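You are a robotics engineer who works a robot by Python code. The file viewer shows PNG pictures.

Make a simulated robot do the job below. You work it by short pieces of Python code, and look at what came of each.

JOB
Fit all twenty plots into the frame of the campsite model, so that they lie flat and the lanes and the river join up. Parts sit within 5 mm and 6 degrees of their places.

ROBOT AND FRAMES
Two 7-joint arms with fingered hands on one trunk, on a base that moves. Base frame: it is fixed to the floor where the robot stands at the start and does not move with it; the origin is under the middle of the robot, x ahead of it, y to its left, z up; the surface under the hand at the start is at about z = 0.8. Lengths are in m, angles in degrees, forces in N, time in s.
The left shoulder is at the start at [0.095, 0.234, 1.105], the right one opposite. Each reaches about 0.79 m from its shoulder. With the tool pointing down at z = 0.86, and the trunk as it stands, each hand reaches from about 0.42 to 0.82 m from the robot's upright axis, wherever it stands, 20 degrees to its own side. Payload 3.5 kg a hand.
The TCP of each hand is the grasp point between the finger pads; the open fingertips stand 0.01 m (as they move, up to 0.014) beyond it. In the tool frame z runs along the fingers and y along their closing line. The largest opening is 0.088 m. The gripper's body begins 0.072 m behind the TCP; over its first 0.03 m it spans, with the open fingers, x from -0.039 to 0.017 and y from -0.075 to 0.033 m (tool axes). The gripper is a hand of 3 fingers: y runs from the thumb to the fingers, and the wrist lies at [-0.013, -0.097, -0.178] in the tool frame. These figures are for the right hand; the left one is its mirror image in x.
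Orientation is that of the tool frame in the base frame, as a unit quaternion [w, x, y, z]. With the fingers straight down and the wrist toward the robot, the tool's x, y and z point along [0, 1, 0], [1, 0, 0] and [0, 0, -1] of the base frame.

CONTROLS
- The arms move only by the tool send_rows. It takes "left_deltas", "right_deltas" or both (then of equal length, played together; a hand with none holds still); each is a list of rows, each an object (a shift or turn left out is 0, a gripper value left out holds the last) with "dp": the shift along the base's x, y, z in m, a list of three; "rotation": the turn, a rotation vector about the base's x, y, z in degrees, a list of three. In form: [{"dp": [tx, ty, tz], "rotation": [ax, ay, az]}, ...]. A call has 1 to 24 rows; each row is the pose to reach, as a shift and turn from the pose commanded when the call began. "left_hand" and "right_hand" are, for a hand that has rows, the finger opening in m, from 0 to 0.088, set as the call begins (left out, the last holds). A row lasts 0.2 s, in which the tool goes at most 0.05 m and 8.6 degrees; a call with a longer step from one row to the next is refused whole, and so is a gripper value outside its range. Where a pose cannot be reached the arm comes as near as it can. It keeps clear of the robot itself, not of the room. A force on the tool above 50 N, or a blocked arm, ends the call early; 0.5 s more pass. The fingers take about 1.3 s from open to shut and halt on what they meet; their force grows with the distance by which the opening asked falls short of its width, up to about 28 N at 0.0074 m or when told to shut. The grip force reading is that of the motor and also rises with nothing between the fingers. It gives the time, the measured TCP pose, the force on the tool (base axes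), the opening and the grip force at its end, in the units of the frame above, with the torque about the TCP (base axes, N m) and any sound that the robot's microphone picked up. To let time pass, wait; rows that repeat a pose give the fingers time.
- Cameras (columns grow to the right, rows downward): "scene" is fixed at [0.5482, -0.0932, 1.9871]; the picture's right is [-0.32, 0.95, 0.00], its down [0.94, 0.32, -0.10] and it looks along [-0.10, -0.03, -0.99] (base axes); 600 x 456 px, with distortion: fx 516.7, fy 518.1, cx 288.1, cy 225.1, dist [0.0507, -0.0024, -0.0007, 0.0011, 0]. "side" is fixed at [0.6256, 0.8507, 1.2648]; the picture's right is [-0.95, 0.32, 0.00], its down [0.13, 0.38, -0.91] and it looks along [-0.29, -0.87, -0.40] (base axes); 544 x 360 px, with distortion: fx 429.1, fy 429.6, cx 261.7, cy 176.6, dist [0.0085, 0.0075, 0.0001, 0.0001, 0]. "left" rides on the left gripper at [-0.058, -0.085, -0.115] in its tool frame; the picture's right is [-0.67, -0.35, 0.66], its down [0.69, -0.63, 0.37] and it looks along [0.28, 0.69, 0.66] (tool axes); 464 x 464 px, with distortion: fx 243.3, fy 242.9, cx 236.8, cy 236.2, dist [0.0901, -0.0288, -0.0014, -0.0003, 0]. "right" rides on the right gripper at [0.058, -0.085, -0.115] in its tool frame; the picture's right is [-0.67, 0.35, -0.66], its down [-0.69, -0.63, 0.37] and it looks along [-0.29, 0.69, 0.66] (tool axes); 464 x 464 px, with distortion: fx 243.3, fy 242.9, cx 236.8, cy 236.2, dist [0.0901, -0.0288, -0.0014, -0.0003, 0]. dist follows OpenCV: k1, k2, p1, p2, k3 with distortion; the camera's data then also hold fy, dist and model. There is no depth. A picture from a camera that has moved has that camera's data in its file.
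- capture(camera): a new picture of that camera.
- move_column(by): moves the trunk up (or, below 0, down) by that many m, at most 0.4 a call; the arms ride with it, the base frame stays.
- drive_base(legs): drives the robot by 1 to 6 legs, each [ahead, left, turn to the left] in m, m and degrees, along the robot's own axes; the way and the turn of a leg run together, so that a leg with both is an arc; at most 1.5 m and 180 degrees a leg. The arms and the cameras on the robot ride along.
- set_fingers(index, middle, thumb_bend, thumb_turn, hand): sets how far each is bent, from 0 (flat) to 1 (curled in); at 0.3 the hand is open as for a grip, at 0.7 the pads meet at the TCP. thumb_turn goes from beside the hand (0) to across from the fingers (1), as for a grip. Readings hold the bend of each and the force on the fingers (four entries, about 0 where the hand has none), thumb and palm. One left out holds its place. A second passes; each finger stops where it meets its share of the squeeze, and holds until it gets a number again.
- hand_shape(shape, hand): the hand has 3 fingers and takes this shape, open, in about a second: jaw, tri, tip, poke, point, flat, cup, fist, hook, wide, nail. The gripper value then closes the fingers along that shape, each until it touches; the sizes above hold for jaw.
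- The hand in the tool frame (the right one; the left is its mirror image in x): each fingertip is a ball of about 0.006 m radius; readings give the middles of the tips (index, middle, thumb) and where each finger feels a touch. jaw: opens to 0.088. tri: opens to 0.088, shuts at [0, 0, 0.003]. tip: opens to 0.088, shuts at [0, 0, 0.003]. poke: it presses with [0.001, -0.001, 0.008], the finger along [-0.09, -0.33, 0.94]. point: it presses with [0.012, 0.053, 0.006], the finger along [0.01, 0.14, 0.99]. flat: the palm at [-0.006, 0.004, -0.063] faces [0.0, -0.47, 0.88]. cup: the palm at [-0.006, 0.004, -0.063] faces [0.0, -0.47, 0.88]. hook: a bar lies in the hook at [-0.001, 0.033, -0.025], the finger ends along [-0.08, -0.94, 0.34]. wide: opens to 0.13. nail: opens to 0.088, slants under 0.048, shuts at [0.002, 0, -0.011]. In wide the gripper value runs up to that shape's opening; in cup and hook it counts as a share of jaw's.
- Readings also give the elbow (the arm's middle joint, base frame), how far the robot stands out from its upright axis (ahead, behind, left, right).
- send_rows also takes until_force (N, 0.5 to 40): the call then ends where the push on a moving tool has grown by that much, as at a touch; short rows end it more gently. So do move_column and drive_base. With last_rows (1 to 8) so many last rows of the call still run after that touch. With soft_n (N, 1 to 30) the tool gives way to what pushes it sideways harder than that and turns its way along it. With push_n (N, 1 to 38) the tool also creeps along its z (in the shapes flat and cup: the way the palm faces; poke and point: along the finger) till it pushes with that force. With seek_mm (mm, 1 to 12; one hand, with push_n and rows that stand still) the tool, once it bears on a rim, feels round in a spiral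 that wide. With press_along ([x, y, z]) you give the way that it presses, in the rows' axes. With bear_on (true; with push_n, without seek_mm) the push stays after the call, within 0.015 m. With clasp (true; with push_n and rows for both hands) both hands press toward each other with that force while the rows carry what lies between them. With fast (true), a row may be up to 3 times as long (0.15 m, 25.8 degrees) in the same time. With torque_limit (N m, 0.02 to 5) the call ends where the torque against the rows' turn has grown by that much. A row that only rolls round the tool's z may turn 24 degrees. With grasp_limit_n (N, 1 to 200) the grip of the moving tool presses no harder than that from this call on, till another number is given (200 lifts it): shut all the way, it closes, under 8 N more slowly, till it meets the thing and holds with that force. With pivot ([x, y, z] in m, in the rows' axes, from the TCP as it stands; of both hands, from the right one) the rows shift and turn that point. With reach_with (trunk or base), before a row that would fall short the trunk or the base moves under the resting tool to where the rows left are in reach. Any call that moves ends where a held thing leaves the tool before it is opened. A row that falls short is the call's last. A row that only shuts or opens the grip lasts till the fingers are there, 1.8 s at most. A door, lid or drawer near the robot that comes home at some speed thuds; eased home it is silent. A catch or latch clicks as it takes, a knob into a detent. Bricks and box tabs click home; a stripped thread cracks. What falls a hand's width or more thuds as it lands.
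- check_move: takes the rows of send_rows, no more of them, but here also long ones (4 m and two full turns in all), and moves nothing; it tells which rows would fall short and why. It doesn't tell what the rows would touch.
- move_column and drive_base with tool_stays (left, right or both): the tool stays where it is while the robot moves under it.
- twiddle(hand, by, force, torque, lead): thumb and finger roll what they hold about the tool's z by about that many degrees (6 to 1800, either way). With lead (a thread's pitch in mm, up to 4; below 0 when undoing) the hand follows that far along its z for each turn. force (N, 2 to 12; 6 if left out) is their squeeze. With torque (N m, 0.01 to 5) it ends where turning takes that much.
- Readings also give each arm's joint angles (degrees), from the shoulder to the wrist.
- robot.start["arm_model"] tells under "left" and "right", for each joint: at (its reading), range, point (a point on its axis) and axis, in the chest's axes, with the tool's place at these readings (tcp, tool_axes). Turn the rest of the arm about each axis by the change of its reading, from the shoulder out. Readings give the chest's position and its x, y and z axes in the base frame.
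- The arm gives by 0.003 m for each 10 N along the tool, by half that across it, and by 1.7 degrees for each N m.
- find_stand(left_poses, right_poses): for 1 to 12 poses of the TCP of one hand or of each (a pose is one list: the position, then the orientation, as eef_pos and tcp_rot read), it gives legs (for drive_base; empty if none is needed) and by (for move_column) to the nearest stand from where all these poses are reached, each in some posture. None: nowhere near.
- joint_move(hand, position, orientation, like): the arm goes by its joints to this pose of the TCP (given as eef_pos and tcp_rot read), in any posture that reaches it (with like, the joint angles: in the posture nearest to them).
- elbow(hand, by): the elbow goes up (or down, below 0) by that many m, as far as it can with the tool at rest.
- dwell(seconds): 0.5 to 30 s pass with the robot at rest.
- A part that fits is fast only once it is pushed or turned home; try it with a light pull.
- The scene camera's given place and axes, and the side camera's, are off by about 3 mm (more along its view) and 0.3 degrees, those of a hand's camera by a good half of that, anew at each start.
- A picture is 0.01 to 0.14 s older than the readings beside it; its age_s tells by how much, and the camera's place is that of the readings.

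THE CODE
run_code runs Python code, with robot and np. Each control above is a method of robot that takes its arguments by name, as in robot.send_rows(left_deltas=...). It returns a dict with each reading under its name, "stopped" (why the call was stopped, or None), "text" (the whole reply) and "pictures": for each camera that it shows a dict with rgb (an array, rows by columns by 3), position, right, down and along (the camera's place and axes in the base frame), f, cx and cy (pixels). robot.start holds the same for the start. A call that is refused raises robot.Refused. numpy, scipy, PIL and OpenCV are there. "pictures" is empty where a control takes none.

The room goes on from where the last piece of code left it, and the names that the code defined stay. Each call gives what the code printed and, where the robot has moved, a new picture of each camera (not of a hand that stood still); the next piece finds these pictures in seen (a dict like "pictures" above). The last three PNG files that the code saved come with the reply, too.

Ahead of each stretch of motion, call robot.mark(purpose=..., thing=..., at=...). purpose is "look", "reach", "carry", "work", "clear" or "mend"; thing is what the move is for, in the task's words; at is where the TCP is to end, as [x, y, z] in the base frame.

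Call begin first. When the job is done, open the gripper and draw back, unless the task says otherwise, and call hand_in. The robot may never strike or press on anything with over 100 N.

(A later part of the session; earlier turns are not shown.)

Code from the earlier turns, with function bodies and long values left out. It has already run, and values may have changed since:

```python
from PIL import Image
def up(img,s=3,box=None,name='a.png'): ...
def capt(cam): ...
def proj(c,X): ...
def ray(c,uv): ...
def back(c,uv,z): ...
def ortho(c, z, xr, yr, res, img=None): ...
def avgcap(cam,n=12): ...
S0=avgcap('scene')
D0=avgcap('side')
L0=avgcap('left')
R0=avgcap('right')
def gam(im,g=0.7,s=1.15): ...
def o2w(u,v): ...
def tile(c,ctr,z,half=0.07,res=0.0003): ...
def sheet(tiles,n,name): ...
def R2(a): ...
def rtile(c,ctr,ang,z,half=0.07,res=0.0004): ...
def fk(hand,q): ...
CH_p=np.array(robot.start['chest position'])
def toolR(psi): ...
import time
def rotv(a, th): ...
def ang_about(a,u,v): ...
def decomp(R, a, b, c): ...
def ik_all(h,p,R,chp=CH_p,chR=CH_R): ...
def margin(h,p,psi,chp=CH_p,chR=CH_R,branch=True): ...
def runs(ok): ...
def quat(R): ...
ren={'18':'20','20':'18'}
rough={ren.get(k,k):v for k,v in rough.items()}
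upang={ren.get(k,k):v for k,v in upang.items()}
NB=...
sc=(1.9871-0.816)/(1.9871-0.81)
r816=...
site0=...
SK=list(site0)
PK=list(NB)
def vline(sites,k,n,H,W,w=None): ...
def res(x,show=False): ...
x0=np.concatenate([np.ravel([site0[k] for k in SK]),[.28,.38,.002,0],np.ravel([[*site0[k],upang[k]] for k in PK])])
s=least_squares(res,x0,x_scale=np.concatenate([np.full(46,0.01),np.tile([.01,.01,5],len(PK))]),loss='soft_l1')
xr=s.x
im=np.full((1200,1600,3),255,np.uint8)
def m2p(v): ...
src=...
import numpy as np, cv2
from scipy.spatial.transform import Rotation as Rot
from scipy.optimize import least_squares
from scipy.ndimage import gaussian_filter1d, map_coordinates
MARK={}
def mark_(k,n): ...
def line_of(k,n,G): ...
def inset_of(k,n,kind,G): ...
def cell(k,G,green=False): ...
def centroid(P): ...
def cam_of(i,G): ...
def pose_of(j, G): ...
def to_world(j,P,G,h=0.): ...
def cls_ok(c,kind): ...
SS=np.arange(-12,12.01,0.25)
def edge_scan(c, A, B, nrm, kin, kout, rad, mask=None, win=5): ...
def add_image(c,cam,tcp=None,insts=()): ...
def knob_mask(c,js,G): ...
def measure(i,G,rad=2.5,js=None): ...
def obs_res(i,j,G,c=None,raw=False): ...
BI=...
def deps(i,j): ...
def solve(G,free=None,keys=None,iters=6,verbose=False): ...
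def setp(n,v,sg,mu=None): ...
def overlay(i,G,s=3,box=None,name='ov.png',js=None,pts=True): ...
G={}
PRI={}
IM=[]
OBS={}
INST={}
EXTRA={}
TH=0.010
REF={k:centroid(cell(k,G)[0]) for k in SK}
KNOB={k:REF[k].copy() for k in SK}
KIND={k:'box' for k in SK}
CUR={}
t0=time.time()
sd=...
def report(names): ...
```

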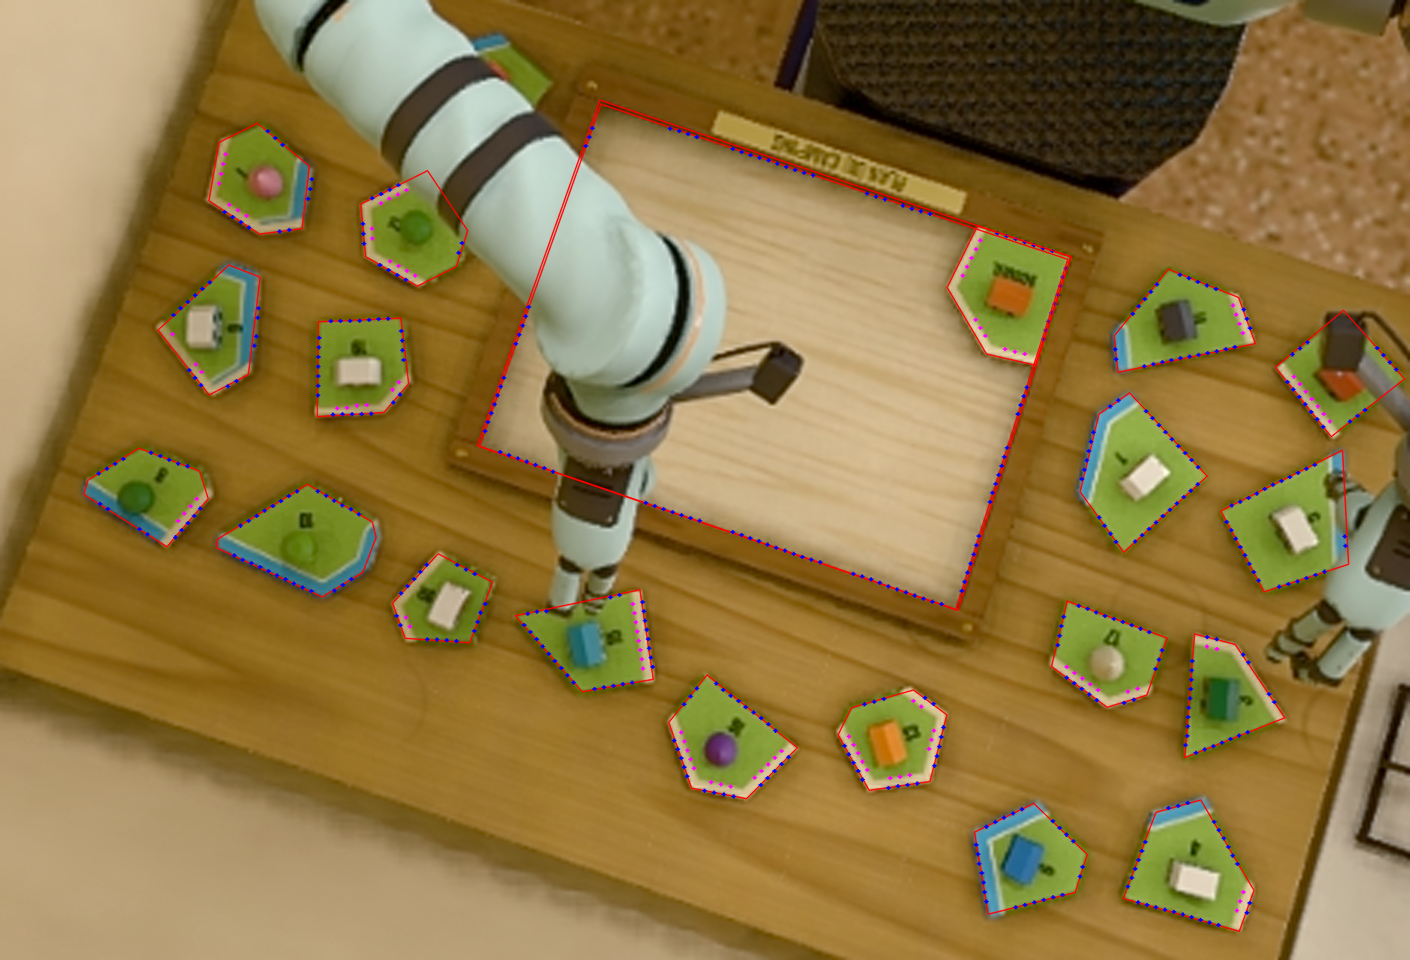

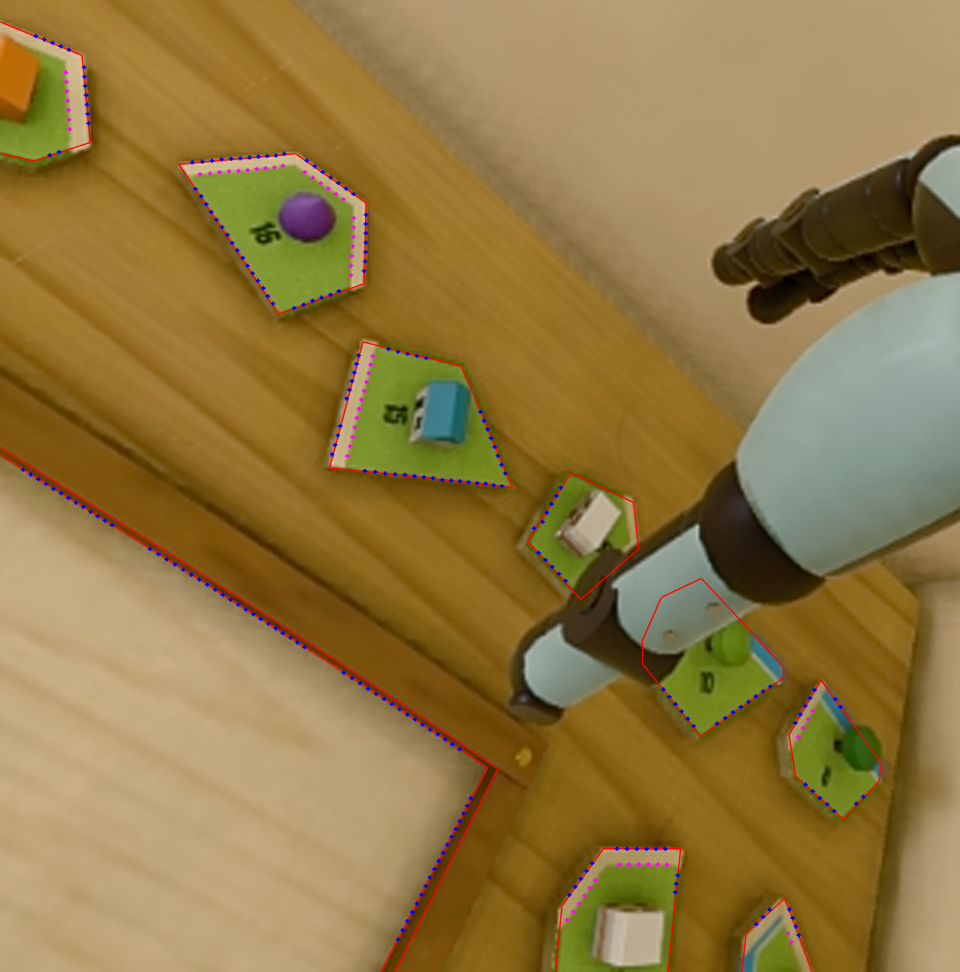

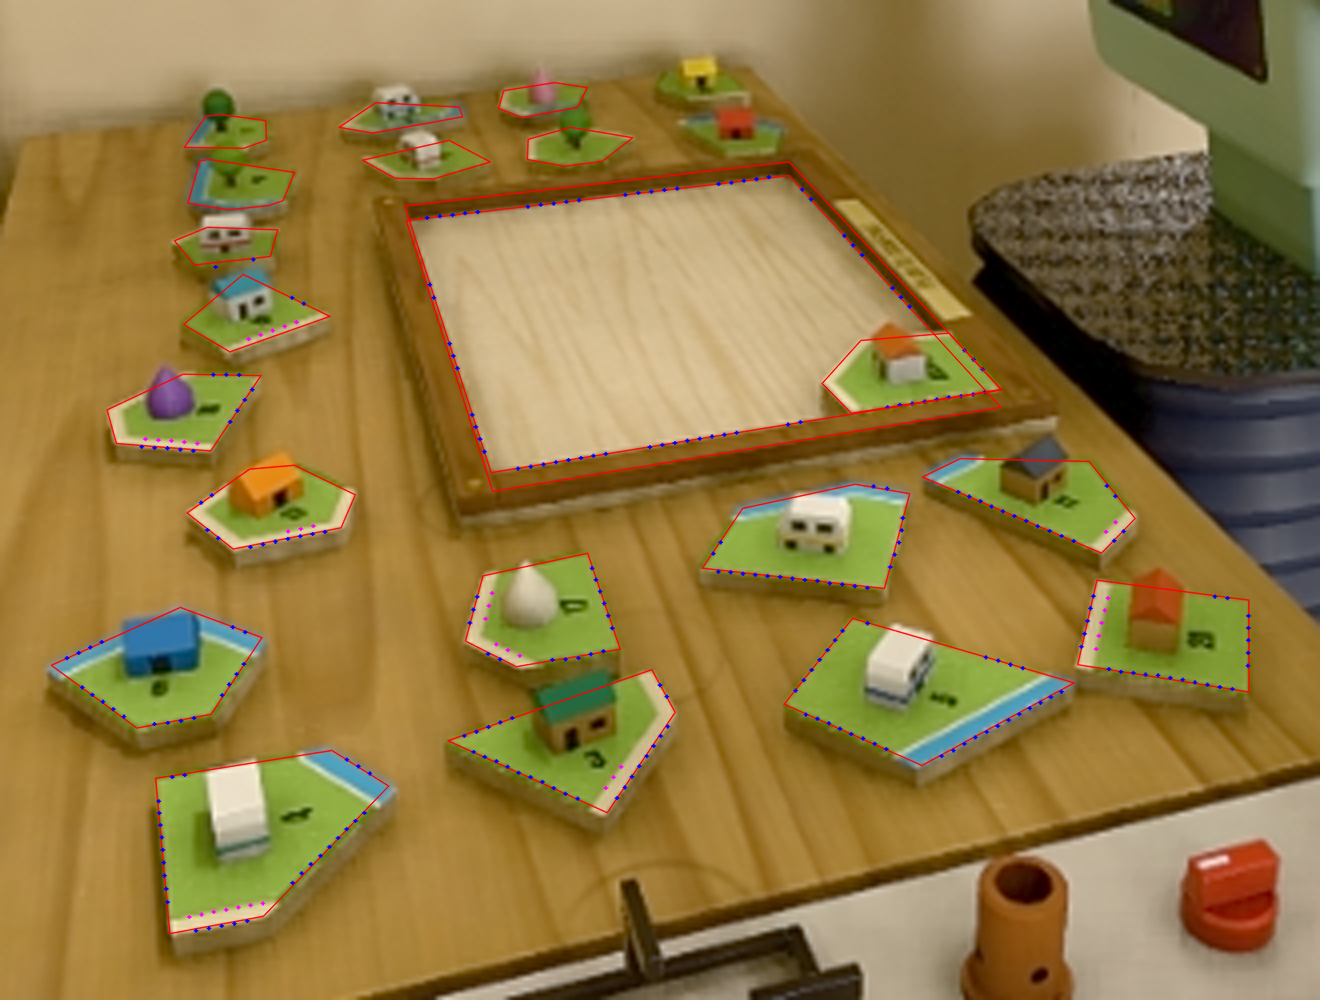

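```python
def nominal(k,G):
    f=G['F']; return np.array([*(f[:2]+R2(np.degrees(f[2]))@REF[k]),f[2]])
print('A off',(G['pA_0']-nominal('A',G))*1000)
EXTRA['gw']=(['g','gw'],lambda G:(G['gw'][0]-G['g'][0]/2)/0.0002)
EXTRA['A']=(['F','pA_0'],lambda G:(G['pA_0']-nominal('A',G))/[0.0003,0.0003,0.003])
sd=solve(G,iters=4,verbose=True)
report(['H','W','g','gw','wl','wr','zt','zp','zf','zr','F','cscene','cside','cleft','cright','bscene','bside','bleft','bright'])
for k in PK: print(k,np.round(G['p'+k+'_0'][:2],4),round(np.degrees(G['p'+k+'_0'][2]),1),'->',nominal(k,G).round(4))
T=[gam(cv2.resize(D0['rgb'][y-32:y+32,x-40:x+40],None,fx=7,fy=7,interpolation=cv2.INTER_CUBIC)) for x,y in((123,316),(204,292),(285,278),(194,262),(100,274),(349,268),(103,212),(118,150),(265,243))]
sheet(T,3,'a.png')
```

```text
A off [ 3.1703408  -3.48851445 -5.1816086 ]
0 1.377 550 0.15619848396223357
1 0.465 550 0.017367508539703296
2 0.466 550 0.0031910062249967813
3 0.466 550 0.0008702144425847267
H [280.95] +- [1.02]
W [379.52] +- [1.35]
g [2.3] +- [0.22]
gw [0.9] +- [0.19]
wl [7.48] +- [0.22]
wr [11.] +- [3.]
zt [816.22] +- [1.83]
zp [823.62] +- [1.86]
zf [812.07] +- [1.95]
zr [823.5] +- [1.9]
F [ 3.9588e+02 -9.8050e+01 -2.6000e-01] +- [1.38 1.48 1.9 ]
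cscene [-1.26 -0.16 -1.28  2.67  0.07 -2.03] +- [2.25 2.24 2.94 1.93 1.97 1.66]
cside [ 1.7  -2.27  0.46 -0.54  3.15 -0.56] +- [1.81 1.67 2.82 0.91 1.69 0.95]
cleft [-0.52 -0.96  3.32 -1.18  1.14 -0.17] +- [1.4  1.37 1.25 1.85 1.82 1.49]
cright [-0.6   0.7  -1.75 -2.67  0.59 -2.75] +- [1.38 1.43 1.28 2.15 1.98 1.48]
bscene [-0.01 -0.17 -0.22 -0.15  0.34  0.11  0.04 -0.13 -0.17] +- [0.09 0.07 0.09 0.15 0.12 0.08 0.13 0.11 0.12]
bside [-0.02 -0.14 -0.08  0.17  0.28  0.04  0.22  0.07 -0.04] +- [0.1  0.09 0.1  0.13 0.16 0.12 0.11 0.17 0.16]
bleft [-0.12 -0.28  0.01  0.29  0.23  0.27  0.26  0.03  0.02] +- [0.11 0.11 0.11 0.15 0.16 0.11 0.14 0.17 0.18]
bright [ 0.   -0.28 -0.24 -0.    0.    0.12  0.13 -0.11  0.  ] +- [0.13 0.12 0.13 0.17 0.2  0.12 0.13 0.16 0.2 ]
1 [0.3958 0.1854] 60.5 -> [ 4.964e-01  5.160e-02 -3.000e-04]
3 [0.5309 0.2968] -78.0 -> [ 5.098e-01 -8.860e-02 -3.000e-04]
4 [0.657  0.3073] 3.9 -> [ 5.010e-01 -1.762e-01 -3.000e-04]
5 [0.395  0.3101] -44.9 -> [ 4.916e-01 -2.535e-01 -3.000e-04]
9 [ 0.5177 -0.5039] -71.2 -> [ 4.575e-01 -1.257e-01 -3.000e-04]
8 [ 0.6468 -0.5089] -8.0 -> [ 4.005e-01 -1.245e-01 -3.000e-04]
6 [0.6908 0.1958] -96.0 -> [ 4.36e-01  1.23e-02 -3.00e-04]
10 [ 0.6446 -0.3871] 19.8 -> [ 4.267e-01 -2.224e-01 -3.000e-04]
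11 [0.2759 0.1872] -59.3 -> [ 3.953e-01  6.380e-02 -3.000e-04]
7 [ 0.4002 -0.5167] 88.2 -> [ 4.148e-01 -5.460e-02 -3.000e-04]
12 [ 0.3973 -0.3902] 87.8 -> [ 3.561e-01  3.300e-03 -3.000e-04]
13 [0.6404 0.0789] -54.6 -> [ 3.433e-01 -6.600e-02 -3.000e-04]
15 [ 0.6438 -0.1529] -59.5 -> [ 3.629e-01 -2.556e-01 -3.000e-04]
16 [ 0.6839 -0.0391] -19.5 -> [ 0.2863 -0.028  -0.0003]
17 [0.5322 0.2071] -1.5 -> [ 0.2843 -0.1104 -0.0003]
20 [0.2746 0.3099] -31.7 -> [ 0.2901 -0.2527 -0.0003]
19 [ 0.508  -0.3938] 21.6 -> [ 0.2915 -0.186  -0.0003]
18 [ 0.6551 -0.2749] 82.4 -> [ 3.404e-01 -1.309e-01 -3.000e-04]
A [0.2983 0.0542] -0.0 -> [ 0.2983  0.054  -0.0003]
at 0 s; pictures: a.png
```

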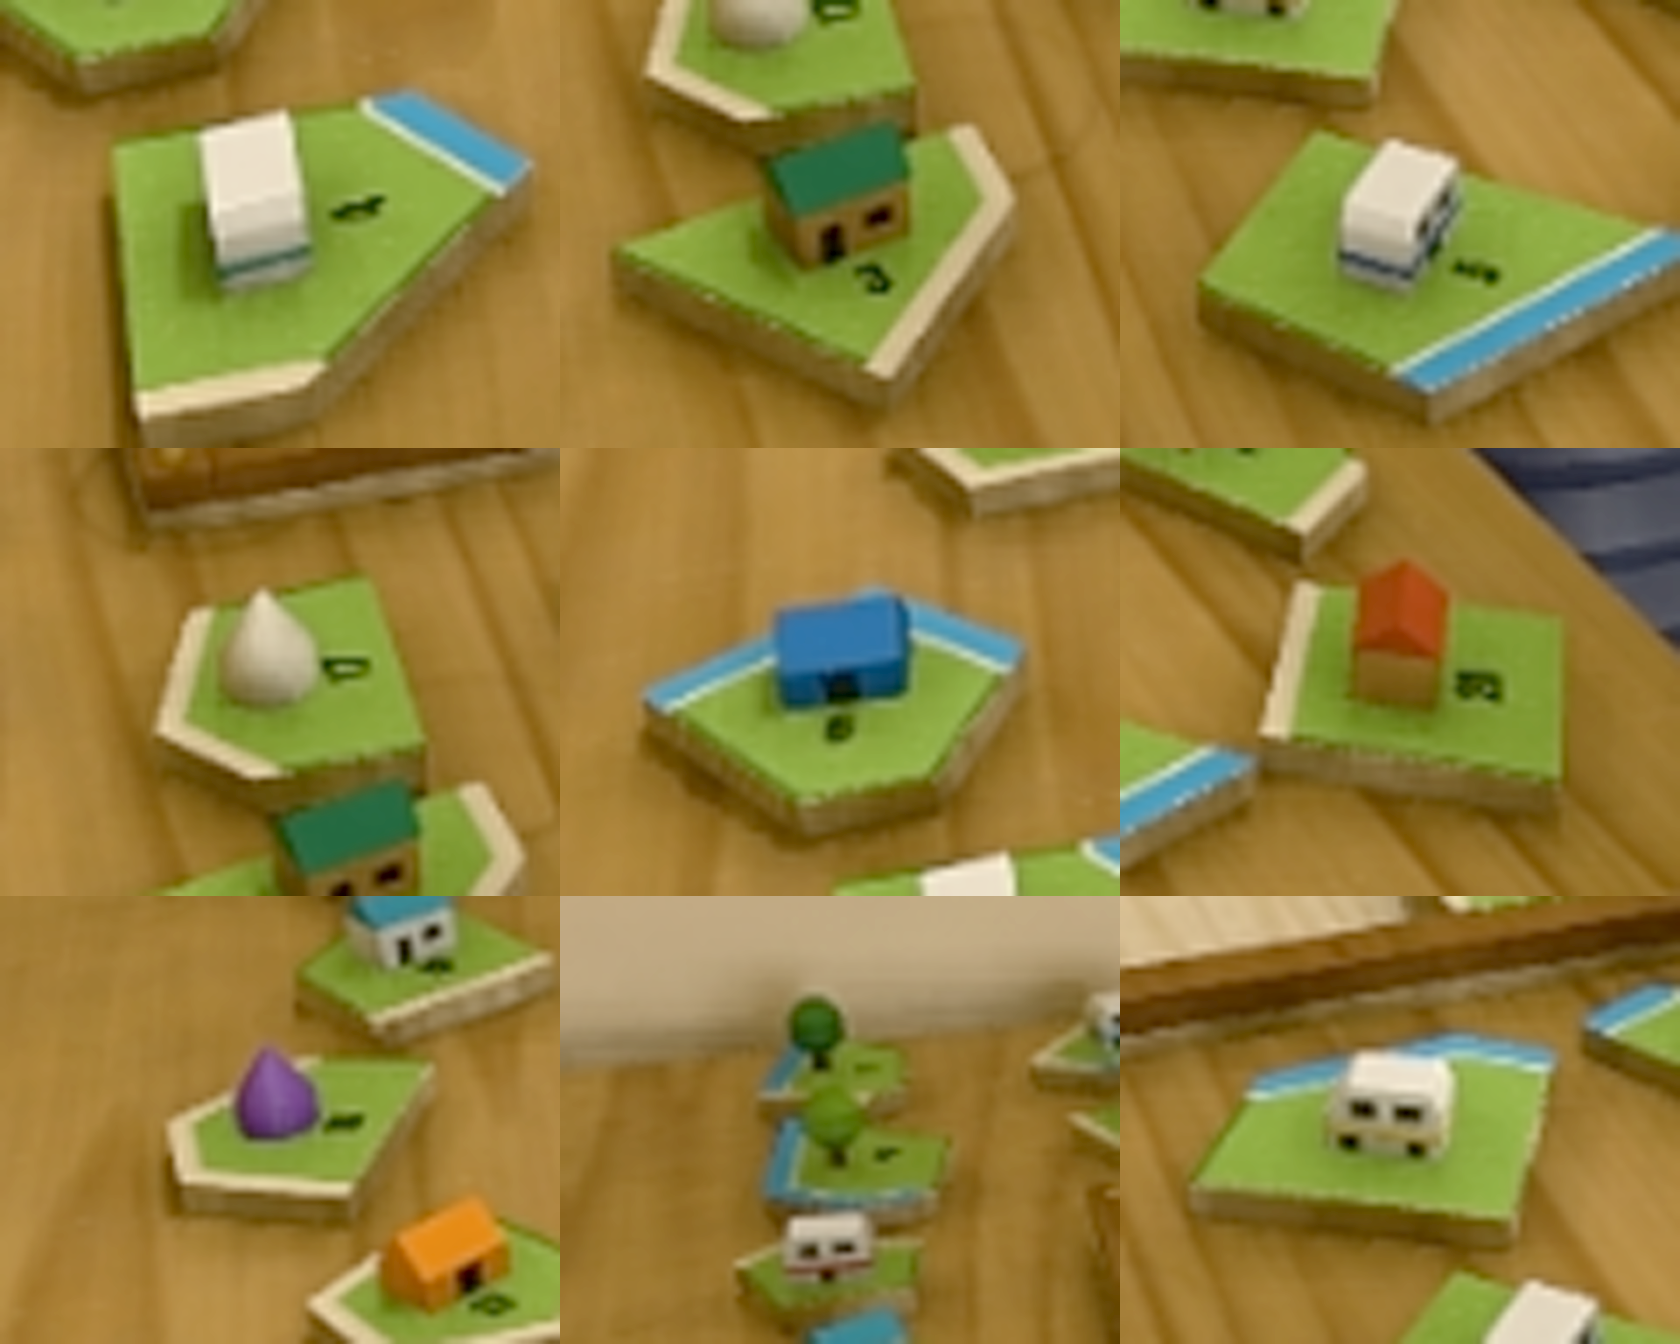

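```python
KT={'1':'car','4':'car','5':'car','9':'car','18':'car','19':'car','3':'house','11':'house','15':'house','20':'house','14':'house','A':'house','2':'tent','6':'tent','13':'tent','7':'bell','16':'bell','17':'bell','8':'tree','10':'tree','12':'tree'}
DIM={'car':(0.018,0.030,0.018,0.022),'house':(0.020,0.028,0.016,0.026),'tent':(0.021,0.028,0.009,0.020),'bell':(0.012,0.010,0.030),'tree':(0.012,0.026)}
def wire(k):
    t=KT[k]; d=DIM[t]; L=[]
    if t in('car','house','tent'):
        a,b,h,H=d[0]/2,d[1]/2,d[2],d[3]; sq=[(a,b),(a,-b),(-a,-b),(-a,b),(a,b)]
        L+=[[(x,y,0) for x,y in sq],[(x,y,h) for x,y in sq]]+[[(x,y,0),(x,y,h)] for x,y in sq[:4]]
        if t=='car': L+=[[(x,y*0.75,H) for x,y in sq]]
        else: L+=[[(a,b,h),(0,b,H),(-a,b,h)],[(a,-b,h),(0,-b,H),(-a,-b,h)],[(0,b,H),(0,-b,H)]]
    else:
        an=np.linspace(0,2*np.pi,25); r=d[0]
        if t=='bell': L+=[[(r*np.cos(u),r*np.sin(u),h) for u in an] for h in(0,d[1])]+[[(0,0,0),(0,0,d[2])]]
        else: L+=[[(r*np.cos(u),r*np.sin(u),d[1]) for u in an],[(r*np.cos(u),0,d[1]+r*np.sin(u)) for u in an],[(0,r*np.cos(u),d[1]+r*np.sin(u)) for u in an],[(0,0,0),(0,0,d[1])]]
    return [np.array(l) for l in L]
def knobtile(i,j,half=20,s=8,draw=True):
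    c=cam_of(i,G); k=INST[j]['k']; u=proj(c,to_world(j,KNOB[k],G,0.012))[0].round().astype(int)
    im=cv2.copyMakeBorder(gam(c['rgb']),200,200,200,200,0)[u[1]-half+200:u[1]+half+200,u[0]-half+200:u[0]+half+200]
    im=cv2.resize(im,None,fx=s,fy=s,interpolation=cv2.INTER_CUBIC)
    if draw:
        for l in wire(k):
            p=((proj(c,to_world(j,KNOB[k]+l[:,:2],G,l[:,2]))-u+half+0.5)*s-0.5)
            cv2.polylines(im,[(p*16).round().astype(np.int32)],False,(255,0,255),1,cv2.LINE_AA,4)
    cv2.putText(im,k,(3,20),0,0.7,(255,255,255),2); return im
sheet([knobtile(1,k+'_0',16,10) for k in ['4','5','1','3','11','20','6','13','17','16','10','8','15','18','A']],5,'a.png')
sheet([knobtile(0,k+'_0',13,12) for k in PK],5,'b.png')
sheet([knobtile(3,k+'_0',20,8) for k in ['16','15','18','8','19']]+[knobtile(2,k+'_0',20,8) for k in ['4','6','13','16','3','17','5','1']],5,'c.png')
```

```text
at 0 s; pictures: a.png, b.png, c.png
```

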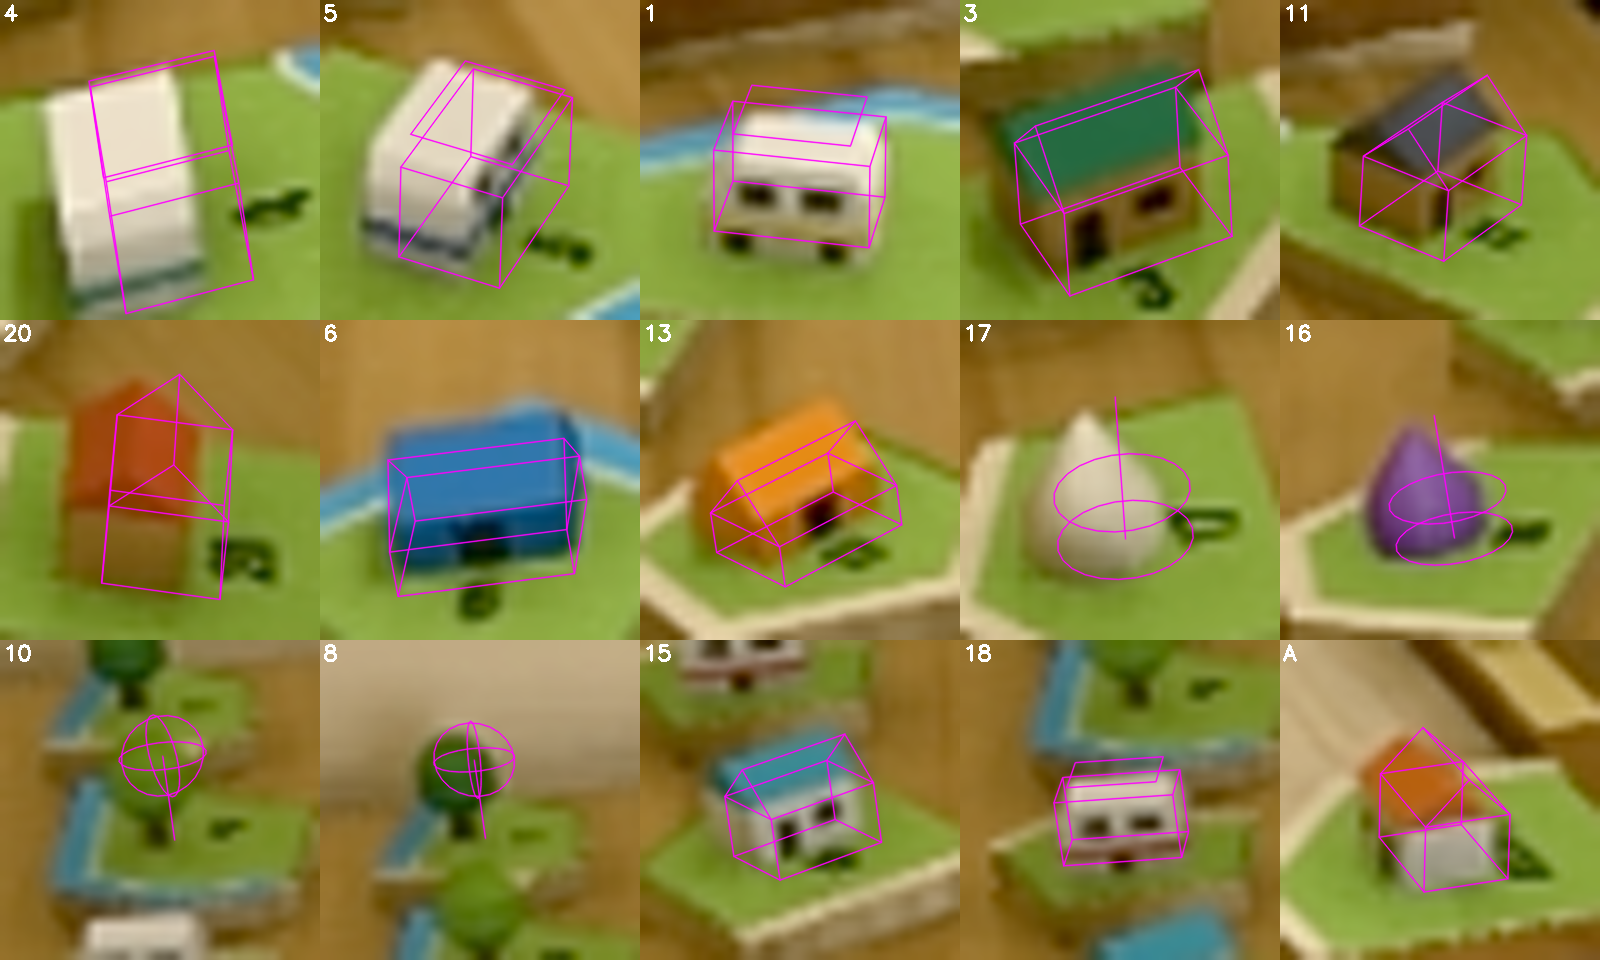

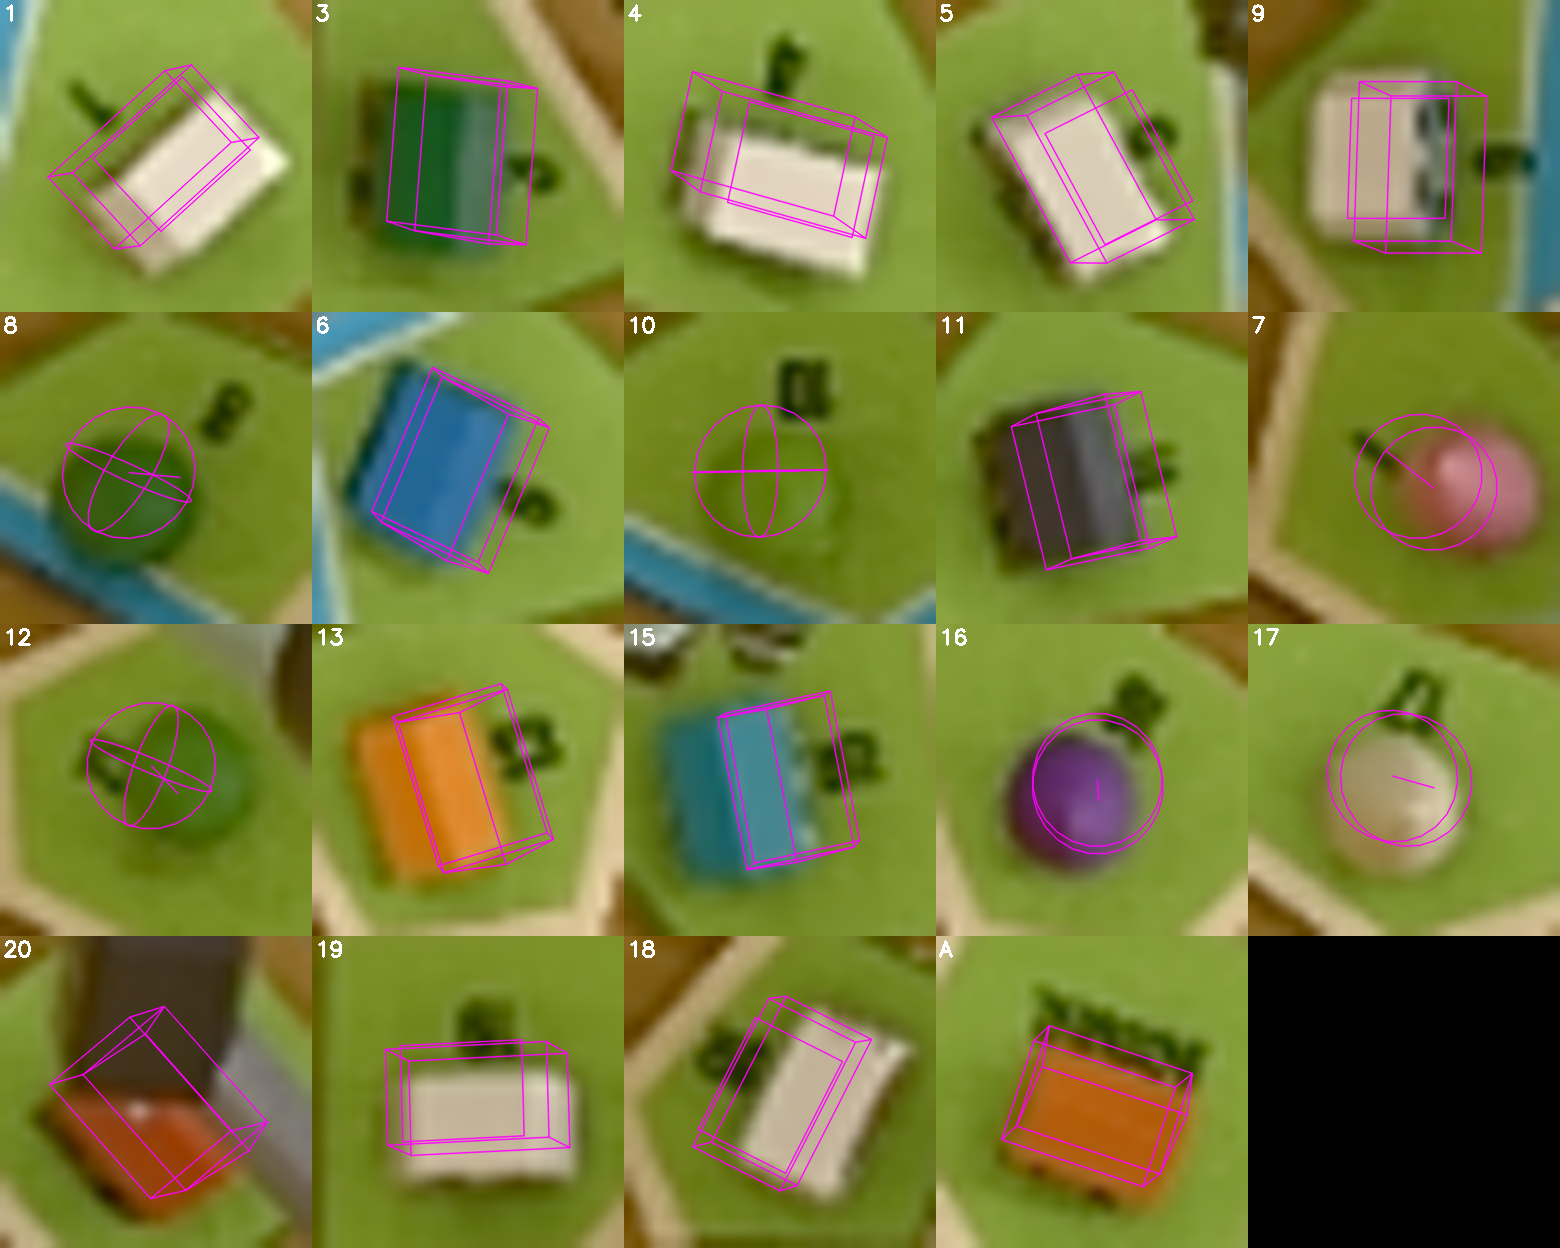

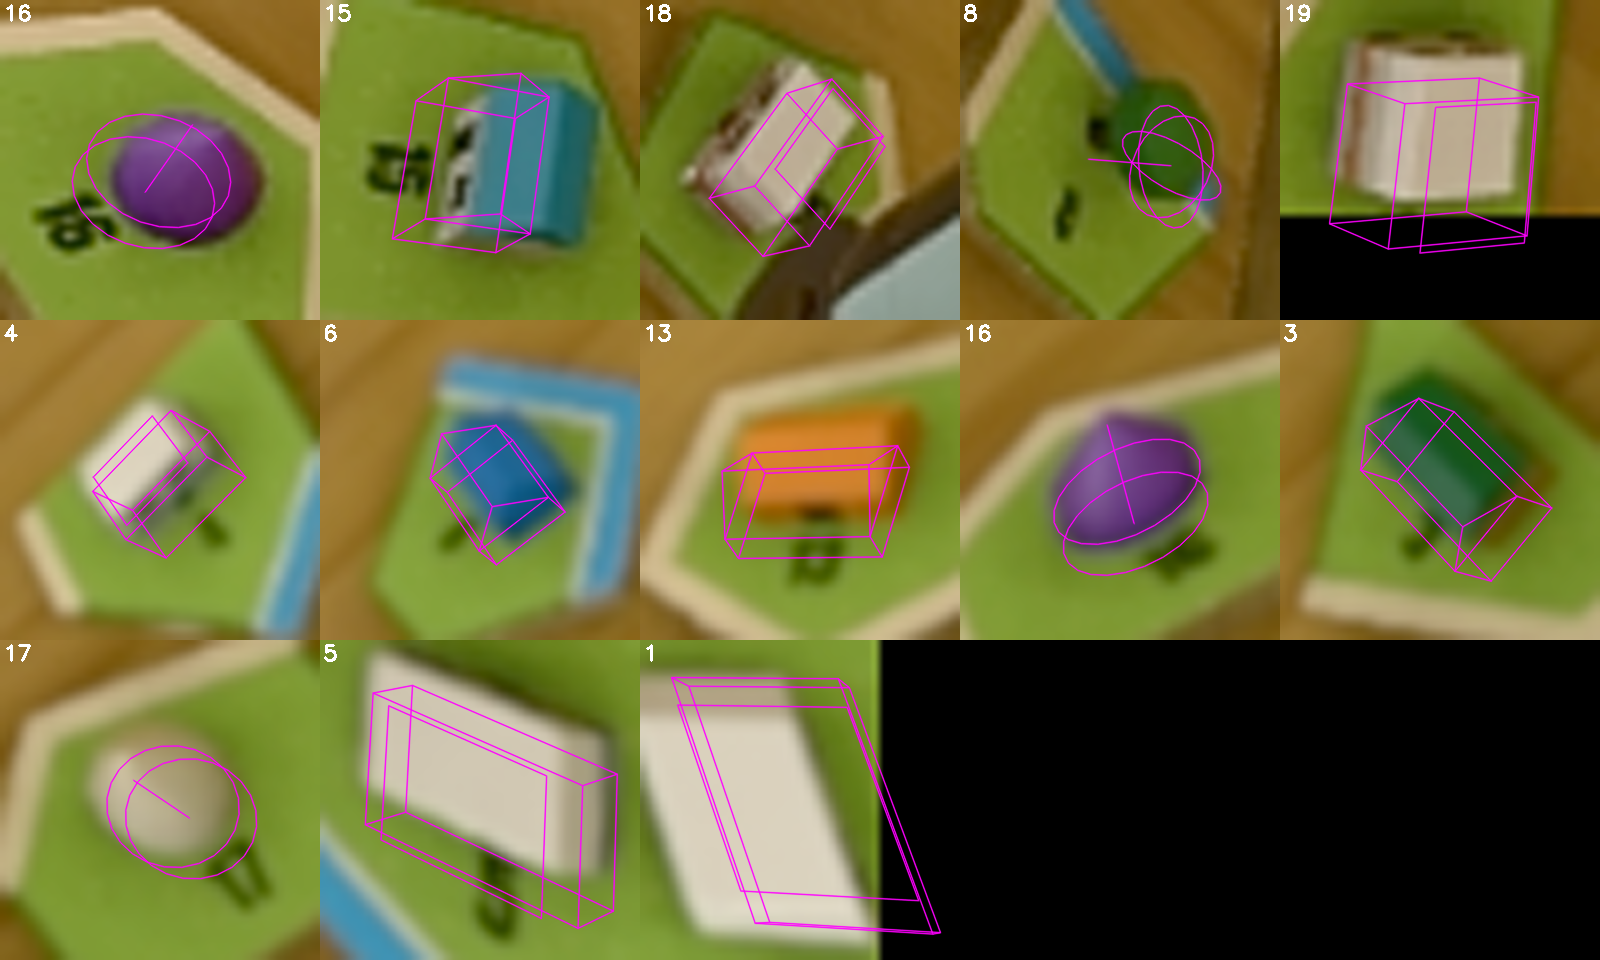

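```python
def updknob():
    for k in SK: KNOB[k]=centroid(cell(k,G)[0])+[0.006,0]
updknob(); TH=0.012
DIM={'car':(0.018,0.030,0.017,0.021),'house':(0.020,0.028,0.015,0.025),'tent':(0.022,0.029,0.009,0.020),'bell':(0.012,0.009,0.028),'tree':(0.012,0.022)}
sheet([knobtile(1,k+'_0',16,10) for k in ['4','5','1','3','11','20','6','13','17','16','10','8','15','18','A']],5,'a.png')
sheet([knobtile(0,k+'_0',13,12) for k in PK],5,'b.png')
sheet([knobtile(3,k+'_0',20,8) for k in ['16','15','18','8','19']]+[knobtile(2,k+'_0',20,8) for k in ['4','6','13','16','3','17','5','1']],5,'c.png')
```

```text
at 0 s; pictures: a.png, b.png, c.png
```

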